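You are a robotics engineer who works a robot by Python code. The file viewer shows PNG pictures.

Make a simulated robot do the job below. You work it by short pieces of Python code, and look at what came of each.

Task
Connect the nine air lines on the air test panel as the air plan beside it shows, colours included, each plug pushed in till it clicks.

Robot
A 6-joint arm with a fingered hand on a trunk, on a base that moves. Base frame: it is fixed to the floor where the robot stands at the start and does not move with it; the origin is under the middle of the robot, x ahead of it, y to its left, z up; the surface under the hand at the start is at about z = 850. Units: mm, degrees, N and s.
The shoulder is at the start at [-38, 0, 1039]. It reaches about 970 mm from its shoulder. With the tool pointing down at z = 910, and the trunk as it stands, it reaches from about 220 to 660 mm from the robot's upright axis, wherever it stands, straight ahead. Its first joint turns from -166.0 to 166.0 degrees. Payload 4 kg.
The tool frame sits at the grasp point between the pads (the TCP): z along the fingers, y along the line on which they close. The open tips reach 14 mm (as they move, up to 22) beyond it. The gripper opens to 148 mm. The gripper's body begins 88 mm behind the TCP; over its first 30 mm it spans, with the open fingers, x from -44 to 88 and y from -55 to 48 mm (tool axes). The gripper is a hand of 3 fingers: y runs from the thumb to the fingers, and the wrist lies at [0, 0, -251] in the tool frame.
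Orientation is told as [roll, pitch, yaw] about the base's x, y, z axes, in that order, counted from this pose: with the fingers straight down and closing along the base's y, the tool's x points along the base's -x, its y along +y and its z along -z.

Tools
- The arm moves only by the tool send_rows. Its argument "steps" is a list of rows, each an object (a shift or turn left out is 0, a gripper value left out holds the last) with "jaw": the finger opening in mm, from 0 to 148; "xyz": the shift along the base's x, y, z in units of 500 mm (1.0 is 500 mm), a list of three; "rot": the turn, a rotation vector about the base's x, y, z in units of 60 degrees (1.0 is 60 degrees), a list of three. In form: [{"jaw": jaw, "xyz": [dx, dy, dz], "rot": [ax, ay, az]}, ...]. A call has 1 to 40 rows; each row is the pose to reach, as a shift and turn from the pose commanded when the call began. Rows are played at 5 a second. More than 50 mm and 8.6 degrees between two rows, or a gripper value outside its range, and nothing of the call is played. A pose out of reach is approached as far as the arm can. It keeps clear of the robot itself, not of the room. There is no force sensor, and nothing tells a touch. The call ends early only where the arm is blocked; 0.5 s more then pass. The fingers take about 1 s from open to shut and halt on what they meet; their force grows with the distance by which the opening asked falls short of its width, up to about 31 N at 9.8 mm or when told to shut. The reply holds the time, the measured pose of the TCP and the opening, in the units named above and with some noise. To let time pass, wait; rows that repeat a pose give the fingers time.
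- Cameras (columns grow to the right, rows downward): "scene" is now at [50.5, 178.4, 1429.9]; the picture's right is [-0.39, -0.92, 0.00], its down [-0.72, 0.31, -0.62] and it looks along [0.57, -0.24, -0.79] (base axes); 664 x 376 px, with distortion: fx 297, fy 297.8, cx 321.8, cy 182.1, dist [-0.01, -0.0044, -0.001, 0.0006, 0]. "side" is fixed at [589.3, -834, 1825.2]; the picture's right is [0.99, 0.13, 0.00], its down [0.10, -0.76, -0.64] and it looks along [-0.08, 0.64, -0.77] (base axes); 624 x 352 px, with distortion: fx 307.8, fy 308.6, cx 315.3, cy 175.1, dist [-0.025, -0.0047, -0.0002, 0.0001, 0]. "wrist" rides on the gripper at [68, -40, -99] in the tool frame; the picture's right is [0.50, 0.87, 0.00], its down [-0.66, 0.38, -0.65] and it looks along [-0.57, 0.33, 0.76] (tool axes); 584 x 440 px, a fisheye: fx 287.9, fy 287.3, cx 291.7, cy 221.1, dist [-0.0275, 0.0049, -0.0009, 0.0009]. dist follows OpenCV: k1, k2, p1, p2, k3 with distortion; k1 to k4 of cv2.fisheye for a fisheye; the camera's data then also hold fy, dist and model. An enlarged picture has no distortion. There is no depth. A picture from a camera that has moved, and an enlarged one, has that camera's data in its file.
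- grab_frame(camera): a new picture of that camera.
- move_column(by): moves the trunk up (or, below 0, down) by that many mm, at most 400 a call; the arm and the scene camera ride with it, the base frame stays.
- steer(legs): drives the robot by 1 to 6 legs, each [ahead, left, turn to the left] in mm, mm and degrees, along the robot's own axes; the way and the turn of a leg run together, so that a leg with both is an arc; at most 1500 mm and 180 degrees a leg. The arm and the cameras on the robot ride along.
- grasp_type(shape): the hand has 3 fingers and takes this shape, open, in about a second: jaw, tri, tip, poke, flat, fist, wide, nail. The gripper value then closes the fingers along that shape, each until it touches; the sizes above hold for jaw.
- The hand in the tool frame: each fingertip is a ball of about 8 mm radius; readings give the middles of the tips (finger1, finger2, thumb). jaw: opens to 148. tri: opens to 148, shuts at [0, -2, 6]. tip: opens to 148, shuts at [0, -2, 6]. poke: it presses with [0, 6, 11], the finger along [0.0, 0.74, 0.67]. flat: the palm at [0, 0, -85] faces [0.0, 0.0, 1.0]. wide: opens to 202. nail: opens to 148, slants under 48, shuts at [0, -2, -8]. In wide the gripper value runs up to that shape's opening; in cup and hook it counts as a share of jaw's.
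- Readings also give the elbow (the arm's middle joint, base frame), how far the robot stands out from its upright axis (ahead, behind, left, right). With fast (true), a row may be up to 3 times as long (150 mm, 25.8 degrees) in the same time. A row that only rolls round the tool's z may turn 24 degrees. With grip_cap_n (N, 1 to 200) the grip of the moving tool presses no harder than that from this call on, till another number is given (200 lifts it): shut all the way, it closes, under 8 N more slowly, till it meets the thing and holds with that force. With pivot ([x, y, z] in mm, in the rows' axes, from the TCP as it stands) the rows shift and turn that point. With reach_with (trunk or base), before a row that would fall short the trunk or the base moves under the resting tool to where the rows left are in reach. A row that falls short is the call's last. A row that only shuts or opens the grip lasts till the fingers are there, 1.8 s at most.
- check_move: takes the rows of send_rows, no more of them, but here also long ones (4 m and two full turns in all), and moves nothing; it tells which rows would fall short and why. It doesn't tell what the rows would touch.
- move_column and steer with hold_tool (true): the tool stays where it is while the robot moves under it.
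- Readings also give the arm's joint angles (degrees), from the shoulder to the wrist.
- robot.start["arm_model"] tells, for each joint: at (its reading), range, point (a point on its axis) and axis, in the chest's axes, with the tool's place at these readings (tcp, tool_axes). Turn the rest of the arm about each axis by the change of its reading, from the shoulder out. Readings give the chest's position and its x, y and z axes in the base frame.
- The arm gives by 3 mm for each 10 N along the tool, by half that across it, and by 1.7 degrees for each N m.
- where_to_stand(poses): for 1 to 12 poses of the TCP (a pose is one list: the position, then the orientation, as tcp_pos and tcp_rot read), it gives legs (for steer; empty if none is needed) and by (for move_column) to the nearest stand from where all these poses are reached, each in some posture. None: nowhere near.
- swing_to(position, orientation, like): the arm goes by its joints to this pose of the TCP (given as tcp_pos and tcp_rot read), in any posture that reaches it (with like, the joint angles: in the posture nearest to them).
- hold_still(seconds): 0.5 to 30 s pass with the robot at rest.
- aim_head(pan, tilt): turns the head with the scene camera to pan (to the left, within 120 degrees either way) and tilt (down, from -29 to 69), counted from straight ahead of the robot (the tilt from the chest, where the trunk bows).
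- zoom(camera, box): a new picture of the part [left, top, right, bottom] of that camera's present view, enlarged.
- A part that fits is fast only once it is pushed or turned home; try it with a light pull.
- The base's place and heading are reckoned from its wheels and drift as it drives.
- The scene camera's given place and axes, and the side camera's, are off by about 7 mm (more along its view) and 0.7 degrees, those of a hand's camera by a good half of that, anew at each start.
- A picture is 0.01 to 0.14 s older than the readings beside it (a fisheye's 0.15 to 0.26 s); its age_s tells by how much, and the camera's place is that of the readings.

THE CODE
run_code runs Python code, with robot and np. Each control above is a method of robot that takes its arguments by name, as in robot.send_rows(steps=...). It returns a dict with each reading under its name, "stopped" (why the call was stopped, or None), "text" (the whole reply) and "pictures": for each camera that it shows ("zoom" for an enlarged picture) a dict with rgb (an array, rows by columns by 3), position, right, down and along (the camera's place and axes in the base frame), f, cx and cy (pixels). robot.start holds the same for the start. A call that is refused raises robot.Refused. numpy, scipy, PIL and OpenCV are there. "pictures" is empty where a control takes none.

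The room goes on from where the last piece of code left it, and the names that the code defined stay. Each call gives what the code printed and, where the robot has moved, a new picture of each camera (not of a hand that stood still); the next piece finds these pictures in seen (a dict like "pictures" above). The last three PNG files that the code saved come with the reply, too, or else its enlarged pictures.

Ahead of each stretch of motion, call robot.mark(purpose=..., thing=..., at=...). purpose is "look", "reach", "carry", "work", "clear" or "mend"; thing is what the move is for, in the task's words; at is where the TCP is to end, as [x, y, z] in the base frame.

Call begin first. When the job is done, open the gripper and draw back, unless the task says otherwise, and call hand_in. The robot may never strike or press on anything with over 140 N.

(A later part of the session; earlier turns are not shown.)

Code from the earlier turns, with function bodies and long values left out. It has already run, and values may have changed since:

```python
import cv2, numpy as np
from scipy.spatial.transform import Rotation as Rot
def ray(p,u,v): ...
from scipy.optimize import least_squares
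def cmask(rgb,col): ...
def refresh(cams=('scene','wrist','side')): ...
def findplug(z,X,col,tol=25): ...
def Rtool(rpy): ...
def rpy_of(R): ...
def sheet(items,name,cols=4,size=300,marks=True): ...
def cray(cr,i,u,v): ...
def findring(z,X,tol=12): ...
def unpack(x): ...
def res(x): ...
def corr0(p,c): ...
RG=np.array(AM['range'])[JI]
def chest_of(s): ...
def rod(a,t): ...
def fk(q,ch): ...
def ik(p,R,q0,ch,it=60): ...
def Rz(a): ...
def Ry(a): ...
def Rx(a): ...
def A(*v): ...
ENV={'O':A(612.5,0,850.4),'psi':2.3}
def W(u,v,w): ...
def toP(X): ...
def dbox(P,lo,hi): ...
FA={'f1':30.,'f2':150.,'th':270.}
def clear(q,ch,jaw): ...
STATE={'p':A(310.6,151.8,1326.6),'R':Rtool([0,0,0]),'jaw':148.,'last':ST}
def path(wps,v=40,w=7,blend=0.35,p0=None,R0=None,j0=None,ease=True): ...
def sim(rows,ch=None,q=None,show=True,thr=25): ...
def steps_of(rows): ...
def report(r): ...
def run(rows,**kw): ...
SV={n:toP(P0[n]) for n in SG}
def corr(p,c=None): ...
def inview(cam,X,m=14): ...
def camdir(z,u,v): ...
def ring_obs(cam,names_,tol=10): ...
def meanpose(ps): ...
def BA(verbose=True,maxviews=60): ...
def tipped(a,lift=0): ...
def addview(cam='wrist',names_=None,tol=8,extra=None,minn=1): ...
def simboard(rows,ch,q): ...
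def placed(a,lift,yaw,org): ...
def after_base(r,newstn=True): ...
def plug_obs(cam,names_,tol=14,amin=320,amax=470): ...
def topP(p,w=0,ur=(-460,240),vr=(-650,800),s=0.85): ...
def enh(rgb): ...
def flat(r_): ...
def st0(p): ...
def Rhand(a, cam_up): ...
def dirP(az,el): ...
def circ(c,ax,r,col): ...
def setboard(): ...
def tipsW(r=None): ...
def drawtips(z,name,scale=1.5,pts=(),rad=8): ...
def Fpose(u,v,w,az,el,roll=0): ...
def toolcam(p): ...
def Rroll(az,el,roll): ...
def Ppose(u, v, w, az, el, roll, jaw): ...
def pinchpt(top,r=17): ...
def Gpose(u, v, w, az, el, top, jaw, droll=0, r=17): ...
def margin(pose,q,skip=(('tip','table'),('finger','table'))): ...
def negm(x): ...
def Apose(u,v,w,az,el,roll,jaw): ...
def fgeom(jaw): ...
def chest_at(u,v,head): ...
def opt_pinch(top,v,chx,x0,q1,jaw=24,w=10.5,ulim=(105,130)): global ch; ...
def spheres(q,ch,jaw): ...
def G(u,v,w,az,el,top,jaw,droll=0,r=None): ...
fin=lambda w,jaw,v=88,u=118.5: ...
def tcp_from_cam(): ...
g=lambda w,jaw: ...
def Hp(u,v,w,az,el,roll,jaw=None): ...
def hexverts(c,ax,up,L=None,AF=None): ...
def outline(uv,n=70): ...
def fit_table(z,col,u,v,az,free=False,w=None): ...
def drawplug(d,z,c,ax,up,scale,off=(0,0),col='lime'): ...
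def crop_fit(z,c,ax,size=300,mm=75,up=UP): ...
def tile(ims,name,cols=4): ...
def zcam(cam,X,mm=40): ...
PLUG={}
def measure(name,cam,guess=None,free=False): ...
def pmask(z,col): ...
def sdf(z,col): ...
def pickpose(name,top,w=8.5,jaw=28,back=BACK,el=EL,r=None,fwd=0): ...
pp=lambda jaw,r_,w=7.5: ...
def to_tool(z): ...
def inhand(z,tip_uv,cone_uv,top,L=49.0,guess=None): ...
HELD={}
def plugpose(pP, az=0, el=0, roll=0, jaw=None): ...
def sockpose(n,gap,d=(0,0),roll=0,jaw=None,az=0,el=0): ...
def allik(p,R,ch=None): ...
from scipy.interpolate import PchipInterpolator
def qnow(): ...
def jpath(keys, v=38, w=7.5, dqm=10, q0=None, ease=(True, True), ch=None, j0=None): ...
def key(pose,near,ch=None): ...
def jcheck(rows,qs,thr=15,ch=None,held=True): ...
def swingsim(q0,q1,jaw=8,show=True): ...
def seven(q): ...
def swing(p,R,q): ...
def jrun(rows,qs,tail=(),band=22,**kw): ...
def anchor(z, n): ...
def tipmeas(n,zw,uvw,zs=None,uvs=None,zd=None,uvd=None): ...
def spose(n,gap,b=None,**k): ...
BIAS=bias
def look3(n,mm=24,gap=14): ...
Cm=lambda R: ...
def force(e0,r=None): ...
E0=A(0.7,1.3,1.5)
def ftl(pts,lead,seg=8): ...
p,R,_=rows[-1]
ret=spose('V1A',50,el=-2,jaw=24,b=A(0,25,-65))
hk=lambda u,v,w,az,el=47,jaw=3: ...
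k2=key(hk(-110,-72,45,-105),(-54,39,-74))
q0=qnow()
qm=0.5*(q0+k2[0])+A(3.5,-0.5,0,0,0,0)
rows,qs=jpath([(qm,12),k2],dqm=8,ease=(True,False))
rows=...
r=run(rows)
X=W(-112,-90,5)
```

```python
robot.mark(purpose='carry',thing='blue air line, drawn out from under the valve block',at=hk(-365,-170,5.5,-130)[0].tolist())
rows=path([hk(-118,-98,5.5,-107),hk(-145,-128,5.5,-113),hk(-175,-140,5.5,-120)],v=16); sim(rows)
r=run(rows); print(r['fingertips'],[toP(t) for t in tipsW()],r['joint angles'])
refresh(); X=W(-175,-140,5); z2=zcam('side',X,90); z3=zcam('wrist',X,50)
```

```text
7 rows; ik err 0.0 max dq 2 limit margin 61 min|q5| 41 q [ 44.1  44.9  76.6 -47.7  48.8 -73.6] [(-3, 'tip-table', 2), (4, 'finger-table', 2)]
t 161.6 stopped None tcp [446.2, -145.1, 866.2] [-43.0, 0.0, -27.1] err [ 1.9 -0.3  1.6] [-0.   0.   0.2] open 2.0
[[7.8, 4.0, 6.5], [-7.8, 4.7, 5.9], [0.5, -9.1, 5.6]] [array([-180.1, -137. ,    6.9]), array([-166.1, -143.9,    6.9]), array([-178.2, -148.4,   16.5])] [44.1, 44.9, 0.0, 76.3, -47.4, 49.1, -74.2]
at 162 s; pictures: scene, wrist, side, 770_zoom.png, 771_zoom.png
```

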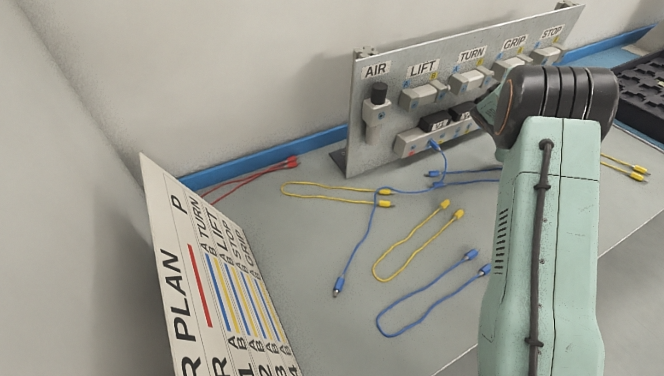

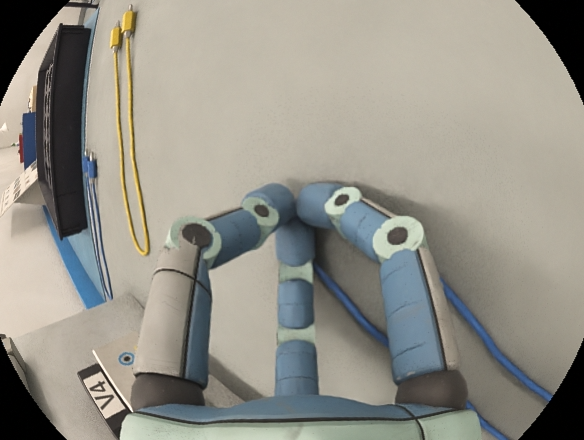

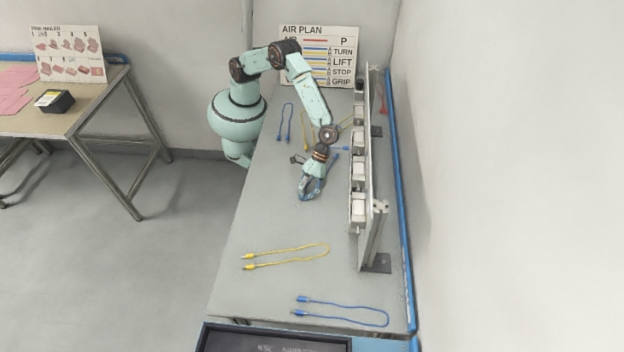

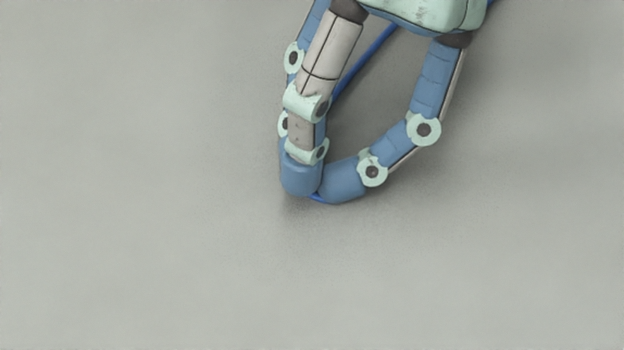

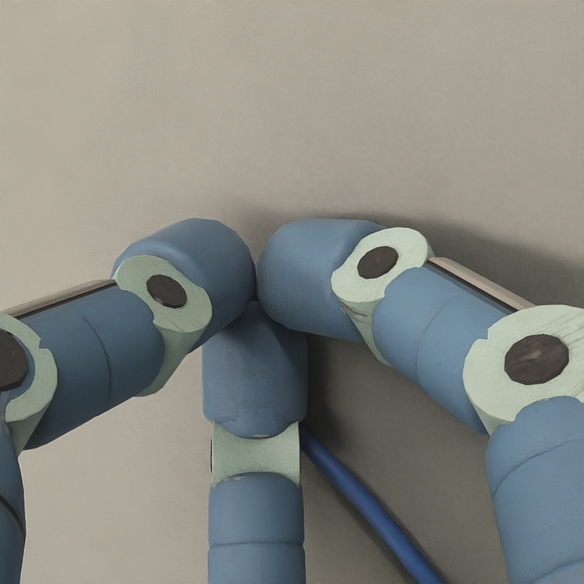

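```python
rows=path([hk(-260,-158,5.5,-128),hk(-372,-172,5.5,-130)],v=24)
rows+=path([hk(-362,-162,20,-126),hk(-335,-120,55,-115,45,12)],v=25,p0=rows[-1][0],R0=rows[-1][1],j0=3)
sim(rows)
r=run(rows); print(r['joint angles'])
refresh(); z2=zcam('side',W(-200,-30,5),200)
topP(z2,4,(-420,40),(-250,250),2.0).save('a.png')
```

```text
15 rows; ik err 0.0 max dq 4 limit margin 39 min|q5| 31 q [ 56.9  26.6 108.3 -67.7  30.6 -64.3] [(-3, 'tip-table', 3), (4, 'finger-table', 3)]
t 165.0 stopped None tcp [284.3, -130.3, 918.2] [-45.0, -0.1, -22.2] err [0.8 1.6 4.1] [-0.  -0.1  0.1] open 11.9
[56.7, 25.9, 0.0, 108.6, -67.1, 30.8, -65.0]
at 165 s; pictures: scene, wrist, side, a.png
```

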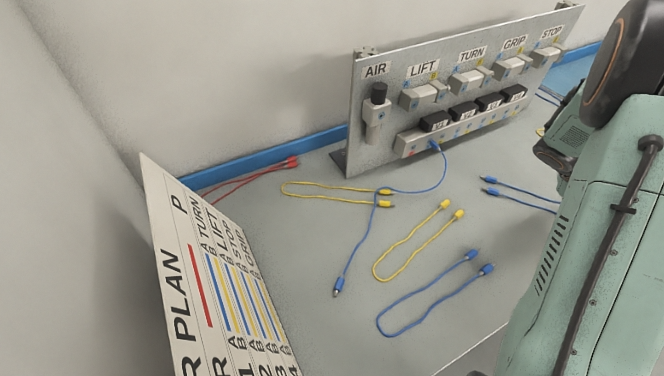

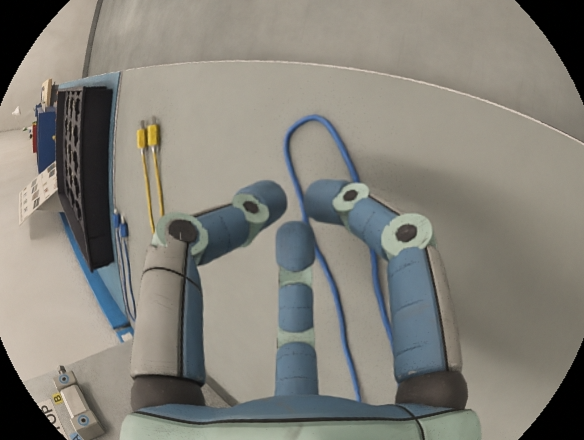

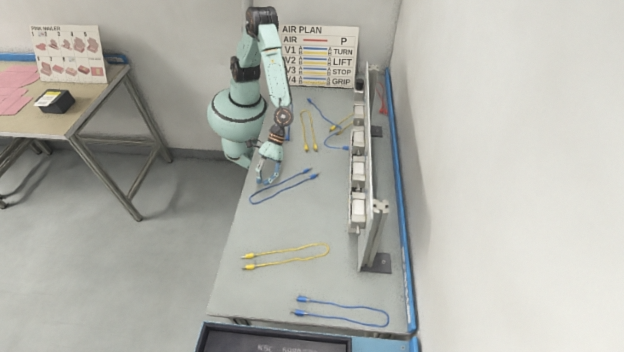

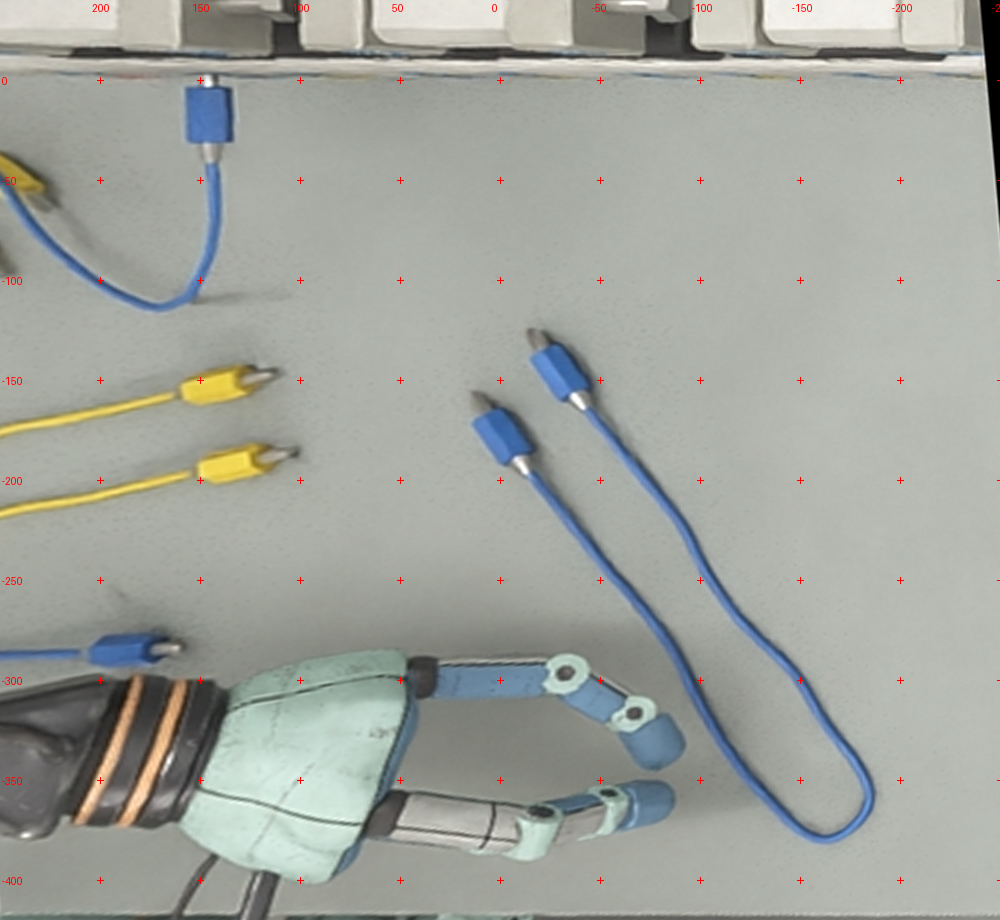

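```python
PLUG['B3a']=(-145,-30,34); PLUG['B3b']=(-178,-1,35)
ims=[measure(n,c) for n in['B3a','B3b','Y1a','Y1b'] for c in['side','scene']]; tile(ims,'m.png')
hov=pickpose('Y1a','th',w=32,fwd=-22)
k=key(hov,(-108,40,-20)); rows,qs=jpath([k]); print(qs[-1].round()); sim(rows)
robot.mark(purpose='reach',thing='yellow plug for V1 B',at=pickpose('Y1a','th',w=7.5)[0].tolist())
r=run(rows); refresh(); ims=[measure('Y1a','wrist')]; tile(ims,'m2.png')
```

```text
B3a side [-145.7  -33.1   35.4] fit 0.81
B3a scene [-147.   -31.3   35.6] fit 0.84
B3b side [-177.8   -4.4   37.1] fit 0.76
B3b scene [-178.8   -2.8   36.1] fit 0.83
Y1a side [-151.6  136.4  -77.5] fit 0.84
Y1a scene [-152.8  138.6  -77.9] fit 0.84
Y1b side [-190.5  128.1  -78.2] fit 0.81
Y1b scene [-191.8  130.2  -78.1] fit 0.83
[  15.   13.  138. -102.   40.  -24.]
10 rows; ik err 0.0 max dq 5 limit margin 9 min|q5| 31 q [  15.4   12.5  137.8 -102.    40.3  -24.4] [(23, 'tip-table', 8)]
t 167.5 stopped None tcp [446.1, 157.7, 897.3] [-50.0, -0.2, 14.6] err [-0.8  0.3  1.2] [ 0.1 -0.2 -0.2] open 28.2
Y1a wrist [-154.2  139.8  -77.5] fit 0.67
at 167 s; pictures: scene, wrist, side, m.png, m2.png
```

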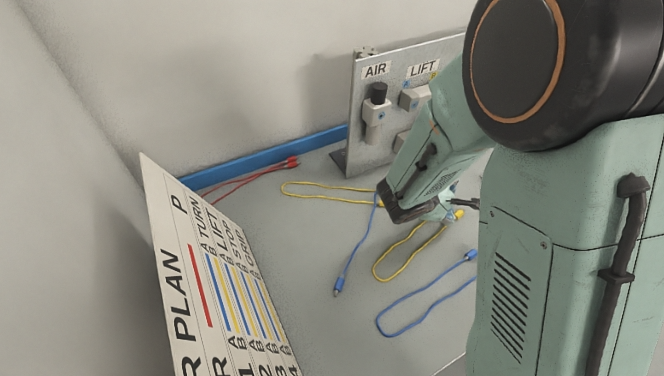

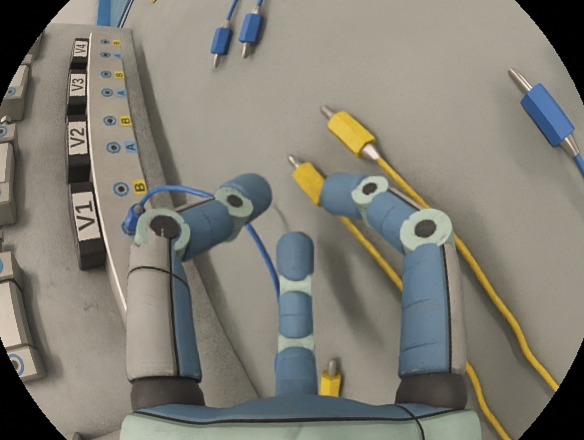

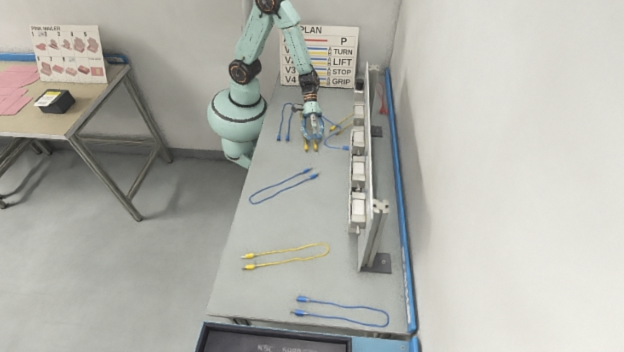

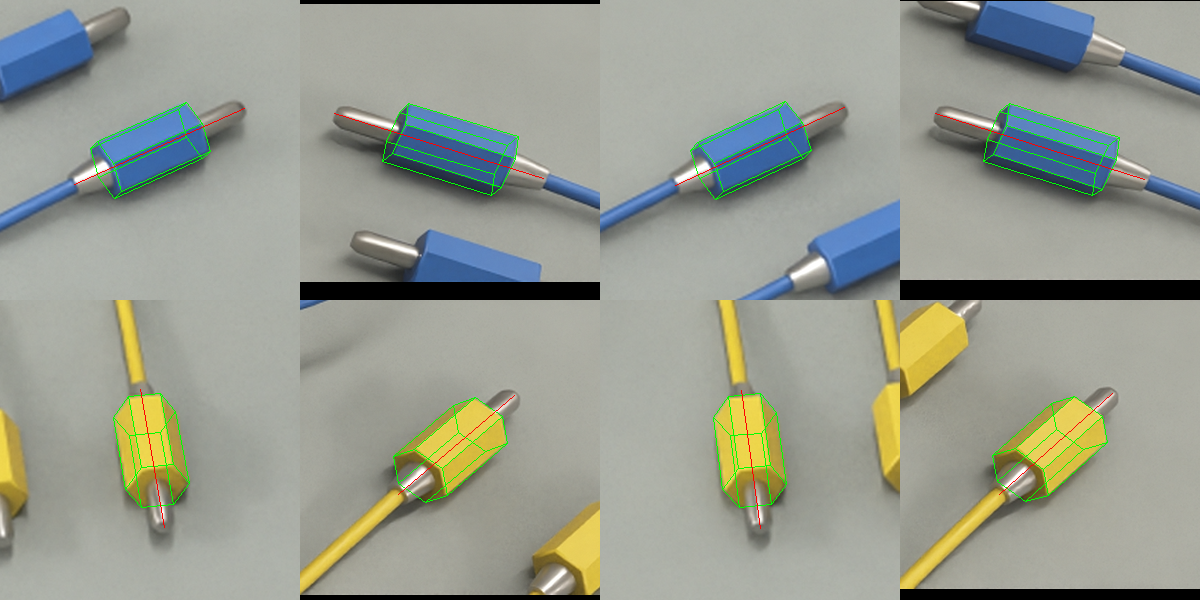

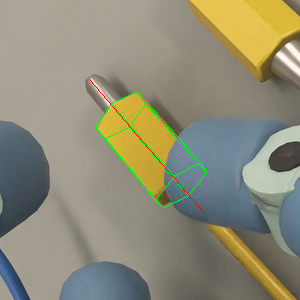

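```python
def grab(name,top,el=40,w=7.0,e=(0,0,0),back=5.0,lift=45,daz=0):
    e=np.array(e,float); old=PLUG[name]
    def pp(**k):
        u,v,az=PLUG[name]; a=np.radians(az); f=k.pop('fwd',0)
        p,R,j=G(u-(back-f)*np.cos(a),v-(back-f)*np.sin(a),k['w'],az+daz,el,top,k.get('jaw',28),0,r=k.get('r')); return (p-e,R,j)
    rows=path([pp(w=w+11,fwd=-2),pp(w=w)+(7,)],v=14); sim(rows,thr=10); r=run(rows,grip_cap_n=8)
    print('tips',[toP(t) for t in tipsW()[:3]])
    return pp
def close(pp,w=7.0,lift=45,cap=14):
    r=run([pp(w=w,jaw=j,r=rr) for j,rr in[(23,19.5),(18,17),(13,15.5),(10,15.5)]],grip_cap_n=8); print(r['fingertips'])
    rows=[pp(w=w,jaw=8,r=15.5)]; rows+=path([pp(w=w+lift,jaw=8,r=15.5,fwd=8)],v=18,p0=rows[0][0],R0=rows[0][1],j0=8)
    r=run(rows,grip_cap_n=cap); print(r['fingertips']); return r
PLUG['Y1a']=(-153.4,139.0,-77.7)
pp=grab('Y1a','th',e=(0,0.3,0.5))
refresh(); X=W(*PLUG['Y1a'][:2],7); z2=zcam('side',X,45); z3=zcam('wrist',X,40)
```

```text
5 rows; ik err 0.0 max dq 2 limit margin 10 min|q5| 39 q [  18.5   17.8  136.1 -109.4   39.8  -18.5] [(-2, 'tip-table', 4), (3, 'finger-table', 4)]
t 168.7 stopped None tcp [452.0, 136.4, 871.2] [-49.8, -0.1, 15.0] err [0.2 0.2 0.6] [ 0.2 -0.   0. ] open 28.2
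tips [array([-173. ,  140.3,    7.3]), array([-136.1,  147.7,    8.1]), array([-149.4,  122.6,   31.9])]
at 169 s; pictures: scene, wrist, side, 797_zoom.png, 798_zoom.png
```

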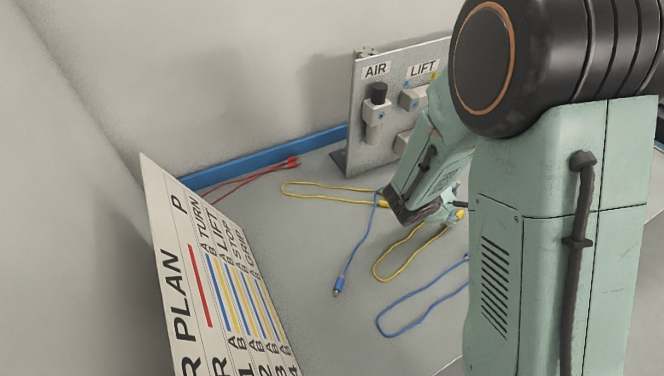

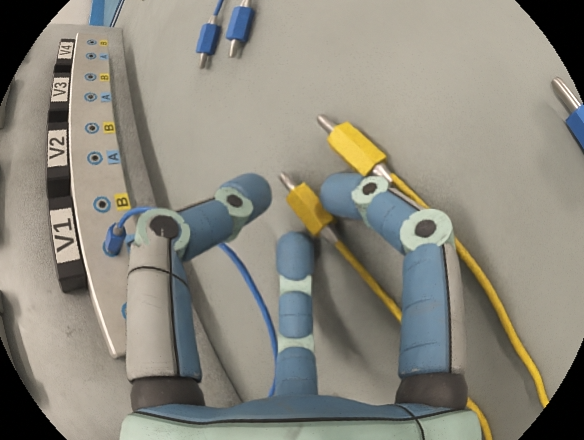

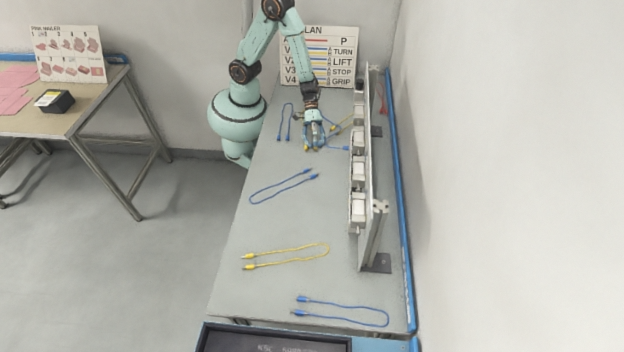

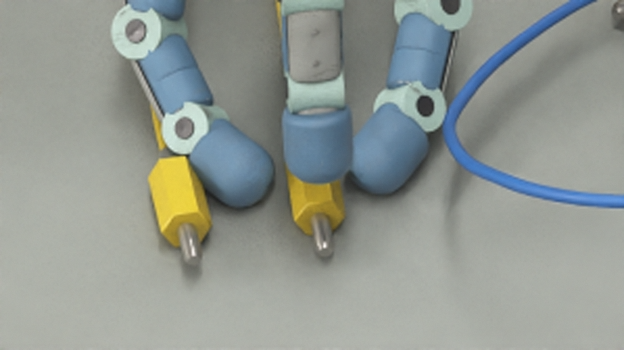

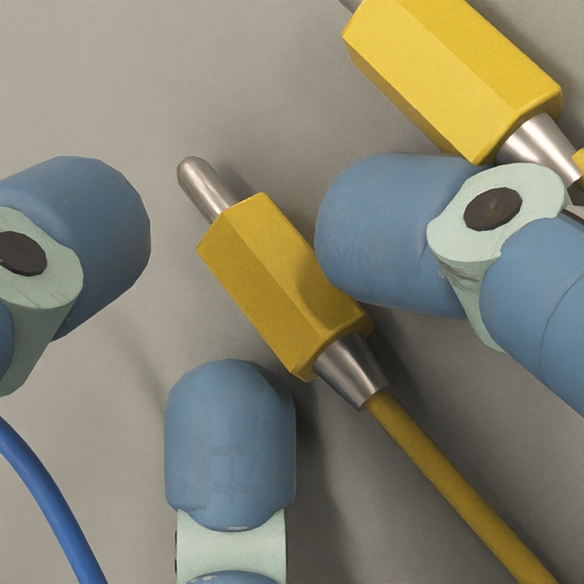

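```python
r=close(pp)
refresh(); Tn,Rn=tcp_from_cam(); X=Tn+Rn@A(0,-5,16); zw=zcam('wrist',X,38); zd=zcam('side',X,45)
```

```text
t 170.9 stopped None tcp [451.8, 138.8, 869.9] [-49.8, -0.1, 15.1] err [0.5 0.6 1.8] [ 0.2 -0.   0.1] open 13.9
[[12.4, 4.5, 4.3], [-10.2, 4.0, 4.1], [0.5, -7.2, 1.7]]
t 172.5 stopped None tcp [455.1, 131.2, 915.6] [-49.8, 0.0, 15.1] err [1.7 0.7 2.5] [0.2 0.1 0.1] open 14.4
[[10.8, 3.6, 3.6], [-10.7, 2.7, 4.0], [-0.3, -4.9, 0.8]]
at 173 s; pictures: scene, wrist, side, 805_zoom.png, 806_zoom.png
```

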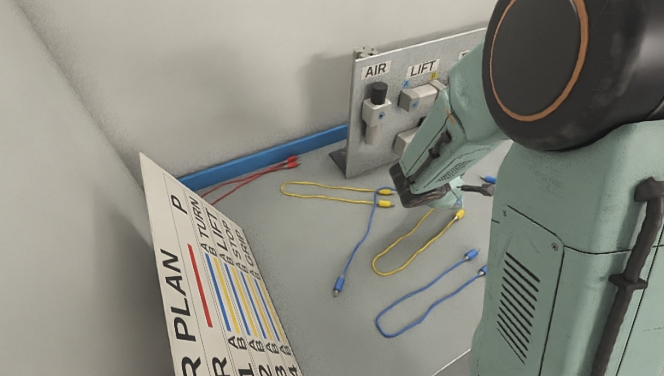

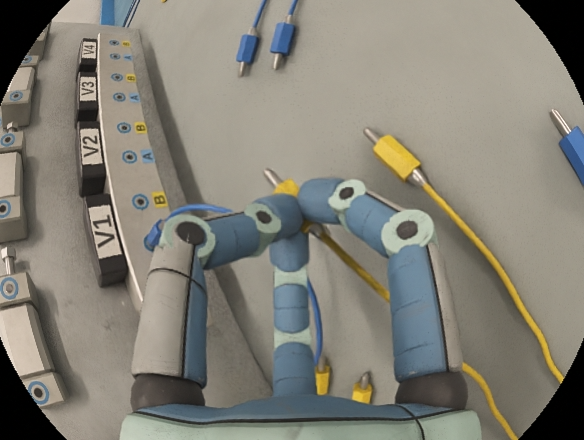

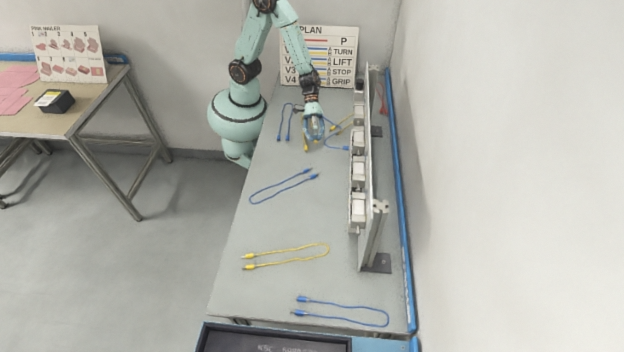

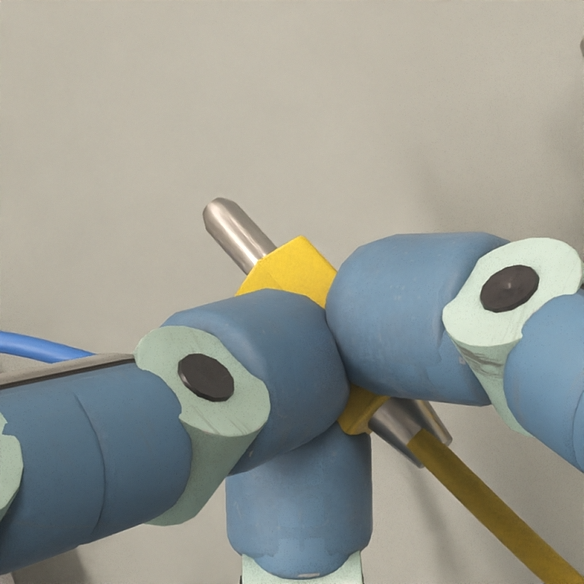

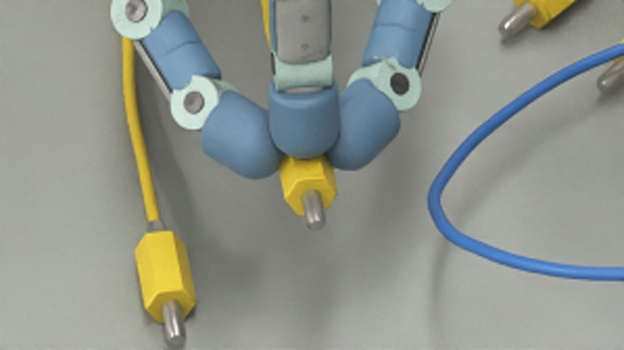

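```python
p1,ax=inhand(zw,(211,203),(436,452),'th',L=50.2); HELD.update(tip=p1,ax=ax,top='th')
BIAS=A(0.5,0.5,1.0)
def carry(n,vias,near,gap=10,check=True,dqm=8,roll=0):
    ks=[key(p,nr) for p,nr in vias]+[key(spose(n,gap+32,b=BIAS+A(0,0,-8),roll=roll),near)]
    rows,qs=jpath(ks,dqm=dqm,ease=(True,False))
    rows+=path([spose(n,gap+10,roll=roll),spose(n,gap,roll=roll)+(8,)],v=18,p0=rows[-1][0],R0=rows[-1][1],j0=rows[-1][2],ease=False)
    sim(rows); print(qs[[0,len(qs)//2,-1]].round())
    if check: print(robot.check_move(steps=steps_of(rows[:40]))['text'][:120].split('\n')[0])
    return rows
rows=carry('V1B',[],(-111,-35,-101))
for p,R,j in rows[::2]: print(toP(p+R@HELD['tip']).round(),end=' ')
```

```text
tip [ -0.8 -18.7  32.4] cone [ 0.4 16.7 -3.2] pitch above tool z 44.9 yaw -1.3
15 rows; ik err 0.0 max dq 8 limit margin 13 min|q5| 4 q [  54.    26.7  103.  -100.4  -42.9 -115.5] [(8, 'tip-table', 4), (18, 'finger-table', 4)]
[[  21.   12.  134. -102.   33.  -34.]
 [  42.   19.  118. -101.  -11.  -81.]
 [  57.   24.  107. -101.  -45. -118.]]
every row is in reach
[-138.   96.   46.] [-110.   85.   20.] [-83.  73.   8.] [-60.  61.  14.] [-45.  49.  33.] [-41.  36.  62.] [-28.  31.  75.] [-10.  31.  72.]
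at 173 s; pictures: scene, wrist, side
```

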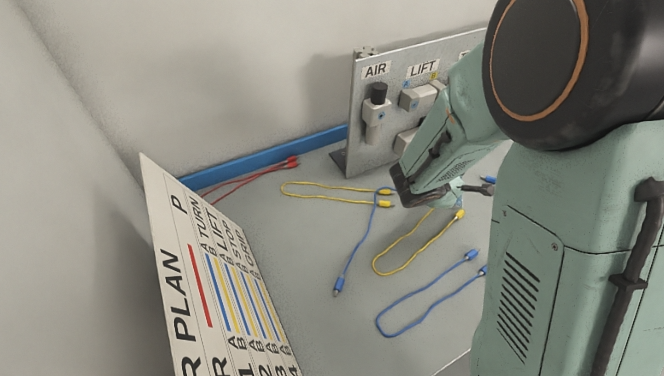

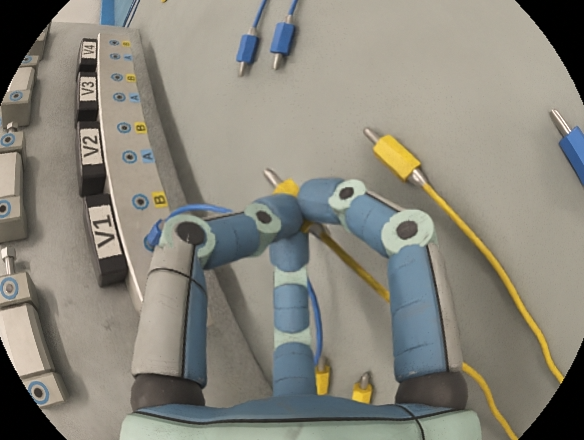

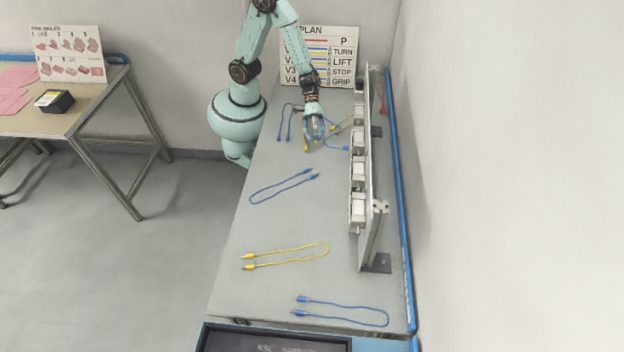

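```python
def posik(p,qw,q3,ch):
    q3=np.array(q3,float)
    for it in range(12):
        f=lambda x:fk(np.r_[x,qw],ch)[0]
        e=p-f(q3)
        if np.linalg.norm(e)<0.02: break
        J=np.stack([(f(q3+d*0.1)-f(q3))/0.1 for d in np.eye(3)],1); q3=q3+np.clip(np.linalg.solve(J.T@J+0.01*np.eye(3),J.T@e),-10,10)
    return q3,np.linalg.norm(e)
def wpath(vias,pose,near,v=36,w=7.3,dqm=8,ease=(True,False),start=None,qs0=None,tw=(0,1),wmid=None):
    # TCP through panel points `vias` to `pose`, the wrist joints turning evenly
    ch=chest_of(STATE['last']); p0,R0,j0=start or (STATE['p'],STATE['R'],STATE['jaw']); q0=ik(p0,R0,qnow() if qs0 is None else qs0,ch)[0]; q1=key(pose,near)[0]
    P=np.array([p0]+[W(*x) for x in vias]+[pose[0]]); t=np.r_[0,np.cumsum(np.linalg.norm(np.diff(P,axis=0),axis=1))]; t/=t[-1]
    sp=PchipInterpolator(t,P); s=np.linspace(0,1,70); X=sp(s); q3=q0[:3]; Q=[]; worst=0
    wsp=PchipInterpolator([0,.5,1],[q0[3:],wmid,q1[3:]]) if wmid is not None else (lambda a:q0[3:]+(q1[3:]-q0[3:])*a)
    for x,si in zip(X,s):
        qw=wsp(np.clip((si-tw[0])/(tw[1]-tw[0]),0,1)); q3,e=posik(x,qw,q3,ch); worst=max(worst,e); Q.append(np.r_[q3,qw])
    Q=np.array(Q); Js=j0+((j0 if pose[2] is None else pose[2])-j0)*s
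    RR=Rot.from_matrix([fk(q,ch)[1] for q in Q])
    c=np.maximum.reduce([np.linalg.norm(np.diff(X,axis=0),axis=1)/v,np.degrees((RR[1:]*RR[:-1].inv()).magnitude())/w,np.abs(np.diff(Q,axis=0)).max(1)/dqm,np.abs(np.diff(Js))/12])
    c=np.r_[0,np.cumsum(c)]; N=max(1,int(np.ceil(c[-1]+0.5*sum(ease)))); inc=np.ones(N)
    if N>=3:
        if ease[0]: inc[0]=.5
        if ease[1]: inc[-1]=.5
    ci=np.cumsum(inc)/inc.sum()*c[-1]; qs=np.stack([np.interp(ci,c,Q[:,k]) for k in range(6)],1)
    if worst>0.5: print('wpath: position error',worst)
    return [fk(q,ch)[:2]+(float(np.interp(x,c,Js)),) for q,x in zip(qs,ci)],qs
def chk(rows):
    s=sim(rows); print(robot.check_move(steps=steps_of(rows[:40]))['text'][:300].split('\nfingertips')[0]); return s
def carry(n,vias,near,gap=10,roll=0,**k):
    rows,qs=wpath(vias,spose(n,gap+30,b=BIAS+A(0,0,-6),roll=roll),near,**k)
    rows+=path([spose(n,gap+10,roll=roll),spose(n,gap,roll=roll)+(8,)],v=18,p0=rows[-1][0],R0=rows[-1][1],j0=rows[-1][2],ease=False)
    chk(rows); print(qs[[0,len(qs)//2,-1]].round())
    for p,R,j in rows[::2]: print(toP(p+R@HELD['tip']).round(),end=' ')
    return rows
rows=carry('V1B',[(-165,70,100),(-135,25,108)],(-111,-35,-101))
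```

```text
16 rows; ik err 0.0 max dq 8 limit margin 12 min|q5| 3 q [  54.    26.7  103.  -100.4  -42.9 -115.5] []
every row is in reach
[[  22.    9.  135. -102.   33.  -34.]
 [  50.    9.  123. -101.  -11.  -81.]
 [  57.   25.  106. -101.  -45. -118.]]
[-146.   92.   60.] [-149.   65.   77.] [-146.   40.   87.] [-124.   10.   93.] [-96.   8.  94.] [-69.  17.  88.] [-41.  31.  78.] [-17.  31.  72.]
at 173 s; pictures: scene, wrist, side
```

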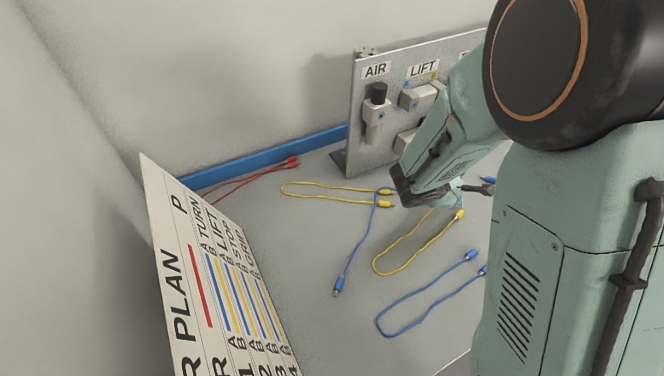

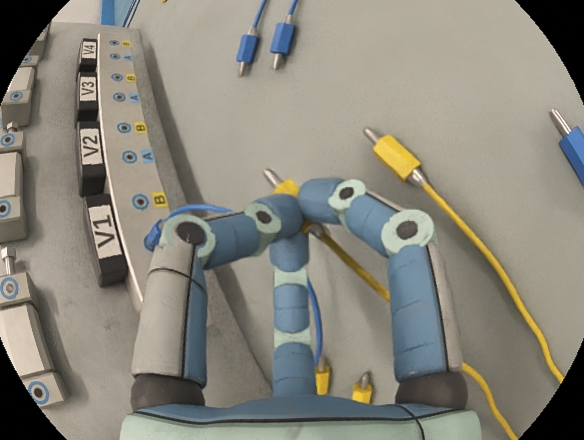

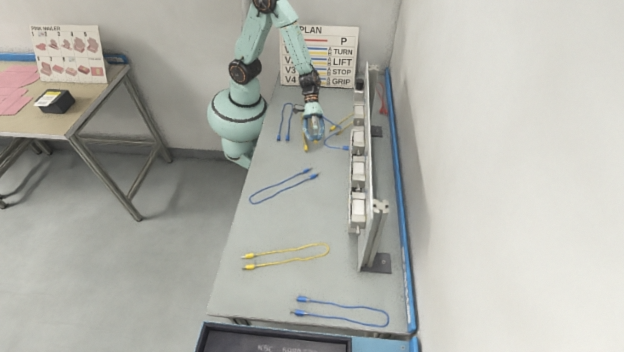

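```python
robot.mark(purpose='carry',thing='yellow plug to V1 B',at=spose('V1B',10)[0].tolist())
r=run(rows); print(r['joint angles'],r['fingertips'])
zw,zs,zd=look3('V1B')
```

```text
t 176.4 stopped None tcp [565.3, 31.3, 934.0] [-45.4, 1.3, 91.6] err [1.1 0.4 0.6] [-0.  -0.2  0.2] open 14.4
[54.0, 26.6, 0.0, 103.0, -100.6, -43.1, -115.4] [[10.8, 3.6, 3.6], [-10.7, 2.7, 4.0], [-0.3, -4.9, 0.8]]
at 176 s; pictures: scene, wrist, side, 816_zoom.png, 817_zoom.png, 818_zoom.png
```

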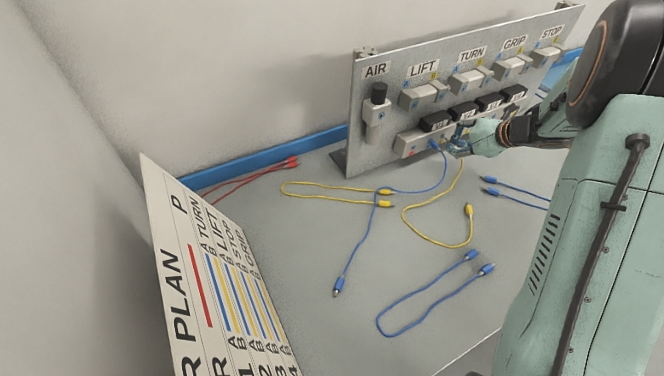

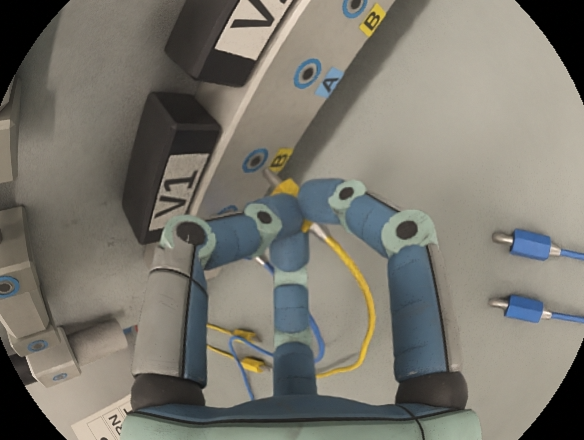

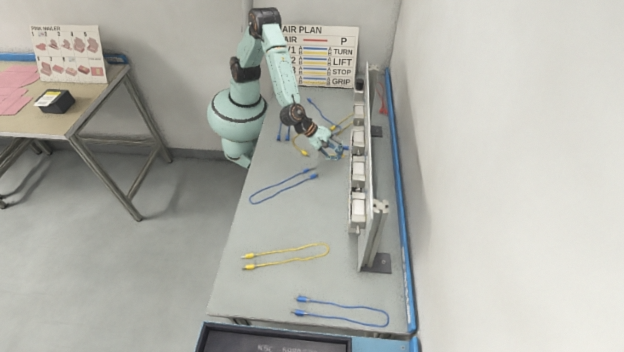

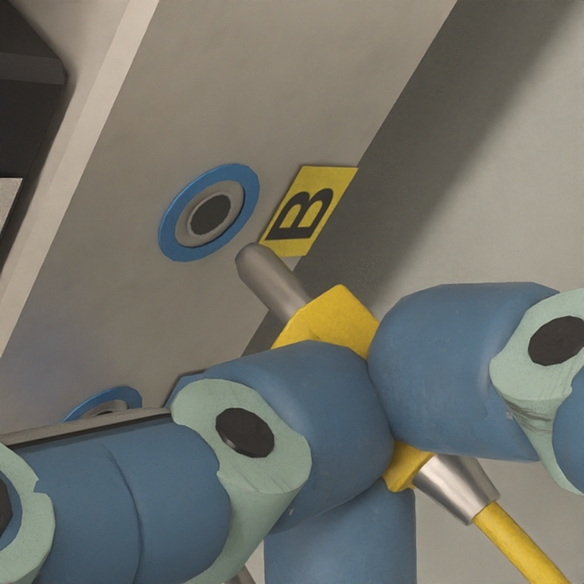

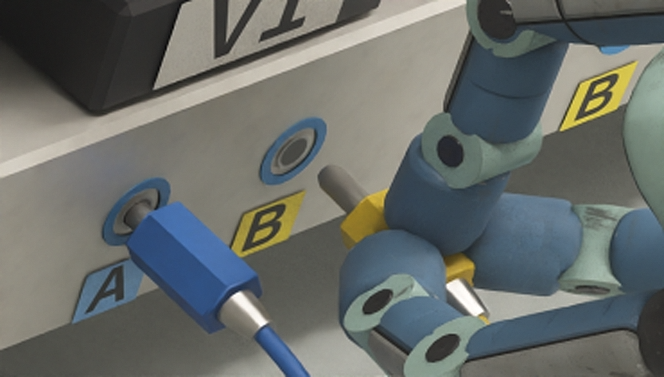

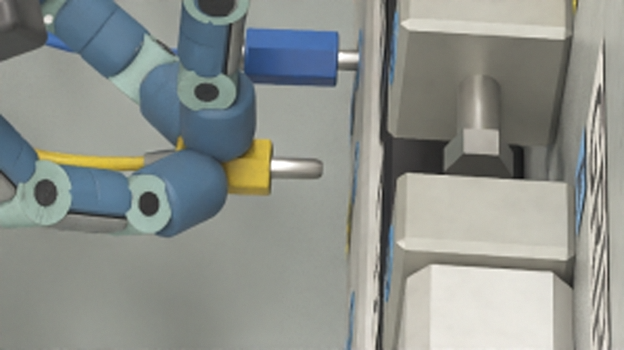

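```python
def align(n,zw,tw,cw,zs=None,ts=None,cs=None,zd=None,td=None,cd=None,L=50.2,upd=True):
    cams=[(anchor(zw,n),tw,cw,1/0.25)]
    if zs is not None: cams.append((anchor(zs,n),ts,cs,1/0.35))
    if zd is not None: cams.append((zd,td,cd,1/1.2))
    Tn,Rn=tcp_from_cam(); t0=toP(Tn+Rn@HELD['tip'])-SV[n]; a=np.radians(FA[HELD['top']]); lat=Rn@A(-np.sin(a),np.cos(a),0)
    def dist(z,uv,X):
        o,d=ray(z,*uv); e=(X-o)-d*((X-o)@d); return e
    def f(x):
        T=W(*(SV[n]+x[:3])); C=T-L*dirP(x[3],x[4]); out=[]
        for z,t,c,wt in cams:
            if t is not None: out+=list(dist(z,t,T)*wt)
            if c is not None: out+=list(dist(z,c,C)*wt*0.7)
        pin=C+16*dirP(x[3],x[4]); out.append(((pin-(Tn+cams[0][0]['position']-zw['position']))@lat)/1.2)
        return out
    so=least_squares(f,np.r_[t0,0,0]); x=so.x
    print('tip rel. socket',x[:3].round(2),'az %.1f el %.1f'%(x[3],x[4]),'res %.1f'%np.sqrt(2*so.cost),'| model',t0)
    if upd:  # express in the COMMANDED tool frame, so that the arm's error is taken out
        T=W(*(SV[n]+x[:3])); HELD['tip']=STATE['R'].T@(T-STATE['p']); HELD['ax']=STATE['R'].T@dirP(x[3],x[4]); print(HELD)
    return x
inhand(zw,(244,251),(486,512),'th',L=50.2)
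x=align('V1B',zw,(244,251),(486,512),zs,(324,172),(478,311),zd,(323,169),None,upd=False)
x=align('V1B',zw,(244,251),(486,512),zs,(324,172),(478,311),upd=False)
```

```text
tip [ -0.3 -19.5  30.9] cone [ 0.1 17.5 -3.1] pitch above tool z 47.4 yaw -0.5
wrist ring shift [ 0.7 -0.6  0.1] dia 17.5
scene ring shift [ 0.7  0.9 -0.4] dia 18.2
tip rel. socket [-8.9 -0.4  0.4] az -1.2 el -2.8 res 5.5 | model [-10.4  -0.4   0.5]
wrist ring shift [ 0.7 -0.6  0.1] dia 17.5
scene ring shift [ 0.7  0.9 -0.4] dia 18.2
tip rel. socket [-8.9 -0.4  0.3] az -1.2 el -2.8 res 5.4 | model [-10.4  -0.4   0.5]
at 176 s; pictures: none, as the robot has not moved
```

```python
x=align('V1B',zw,(244,251),(486,512),zs,(324,172),(478,311),zd,(323,169),None)
BIAS=A(0,0,0.3)
def err(r=None): return np.array((r or STATE['last'])['tcp_pos'])-STATE['p']
def insert(n,deep=-17,what='plug',roll=0,cap=20):
    global E0
    E0=err(); robot.mark(purpose='work',thing=what,at=spose(n,-9,roll=roll)[0].tolist())
    dz=lambda F:BIAS+toP(ENV['O']+Cm(spose(n,0,roll=roll)[1])@dirP(0,0)*-F)*A(0,1,1)
    r=run(path([spose(n,3,roll=roll),spose(n,-7,b=dz(6),roll=roll)],v=3.5,blend=0.2)); F1=force(E0); print(' F',F1,r['fingertips'])
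    if F1[0]<-22: print('resistance early: look first'); return r
    r=run(path([spose(n,deep,b=dz(24),jaw=5,roll=roll)],v=3.5),grip_cap_n=cap); print(' F',force(E0),r['fingertips']); return r
r=insert('V1B',what='yellow plug into V1 B')
zw,zs,zd=look3('V1B')
```

```text
wrist ring shift [ 0.7 -0.6  0.1] dia 17.5
scene ring shift [ 0.7  0.9 -0.4] dia 18.2
tip rel. socket [-8.9 -0.4  0.4] az -1.2 el -2.8 res 5.5 | model [-10.4  -0.4   0.5]
{'tip': array([ -0.9, -20.8,  32.5]), 'ax': array([-0. , -0.7,  0.7]), 'top': 'th'}
t 177.9 stopped None tcp [579.3, 31.1, 934.7] [-42.6, 0.2, 92.6] err [-1.2  0.1  0.6] [-0.1 -0.3 -0. ] open 14.0
 F [-12.3  -1.5  -4. ] [[10.7, 3.0, 3.5], [-11.2, 3.4, 3.6], [0.3, -3.8, 0.4]]
t 178.9 stopped None tcp [586.5, 32.0, 935.0] [-42.2, 0.3, 92.4] err [-4.   0.5  2.2] [-0.3  0.1 -0.2] open 14.1
 F [-23.9   2.2  -0.6] [[11.0, 5.2, 4.5], [-11.2, 4.9, 3.9], [-0.6, -0.8, -1.3]]
at 179 s; pictures: scene, wrist, side, 825_zoom.png, 826_zoom.png, 827_zoom.png
```

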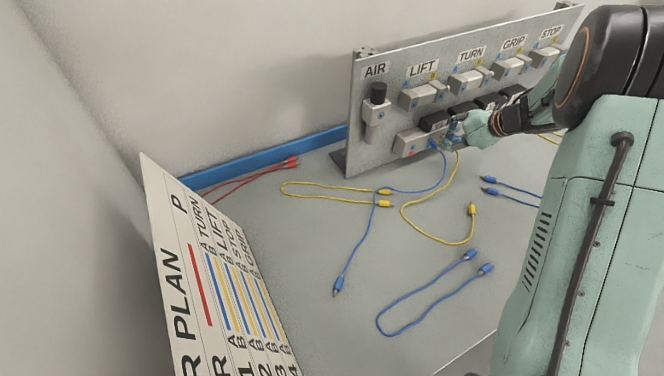

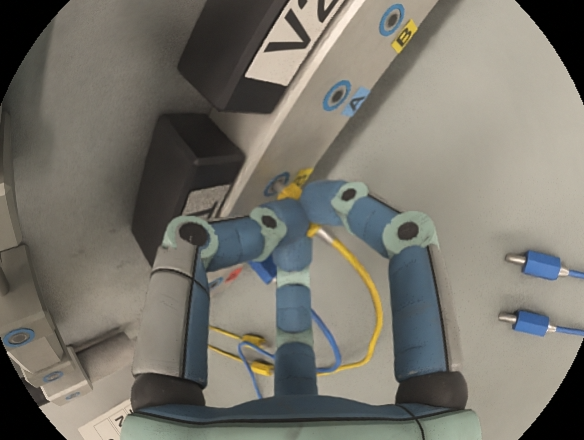

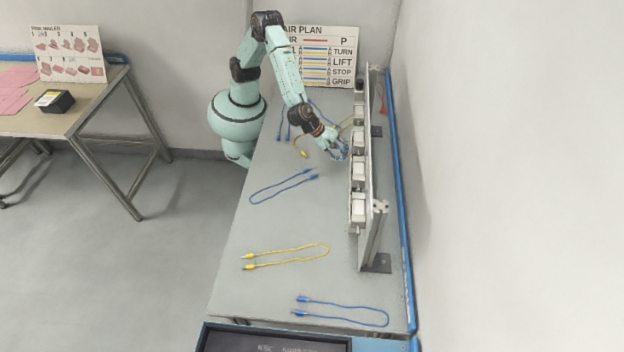

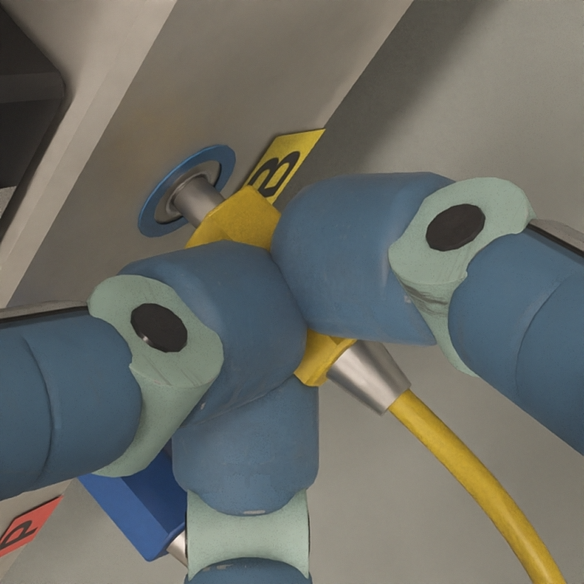

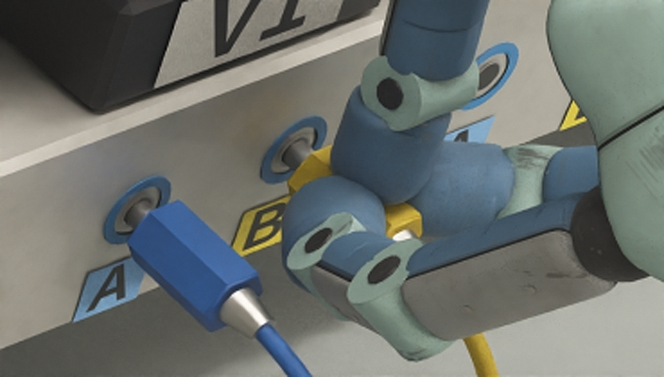

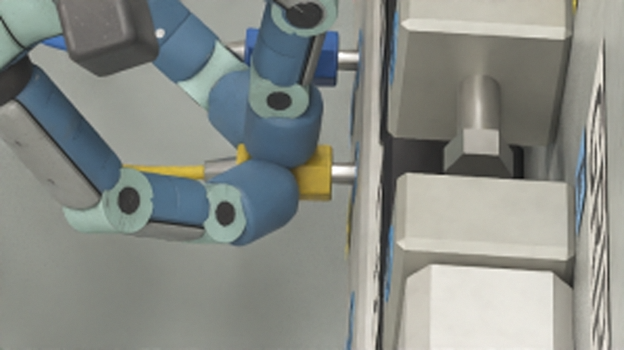

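```python
r=run(path([spose('V1B',-22,b=BIAS+A(0,0,2.6),jaw=4)],v=3),grip_cap_n=24); print(force(E0),r['fingertips'])
zw,zs,zd=look3('V1B')
```

```text
t 179.8 stopped None tcp [589.4, 31.0, 935.4] [-42.2, 0.3, 92.3] err [-6.1 -0.7  3.4] [-0.3  0.1 -0.3] open 14.5
[-32.9  -5.4   1.6] [[11.0, 5.2, 4.5], [-11.2, 4.9, 3.9], [0.2, 0.4, -3.5]]
at 180 s; pictures: scene, wrist, side, 833_zoom.png, 834_zoom.png, 835_zoom.png
```

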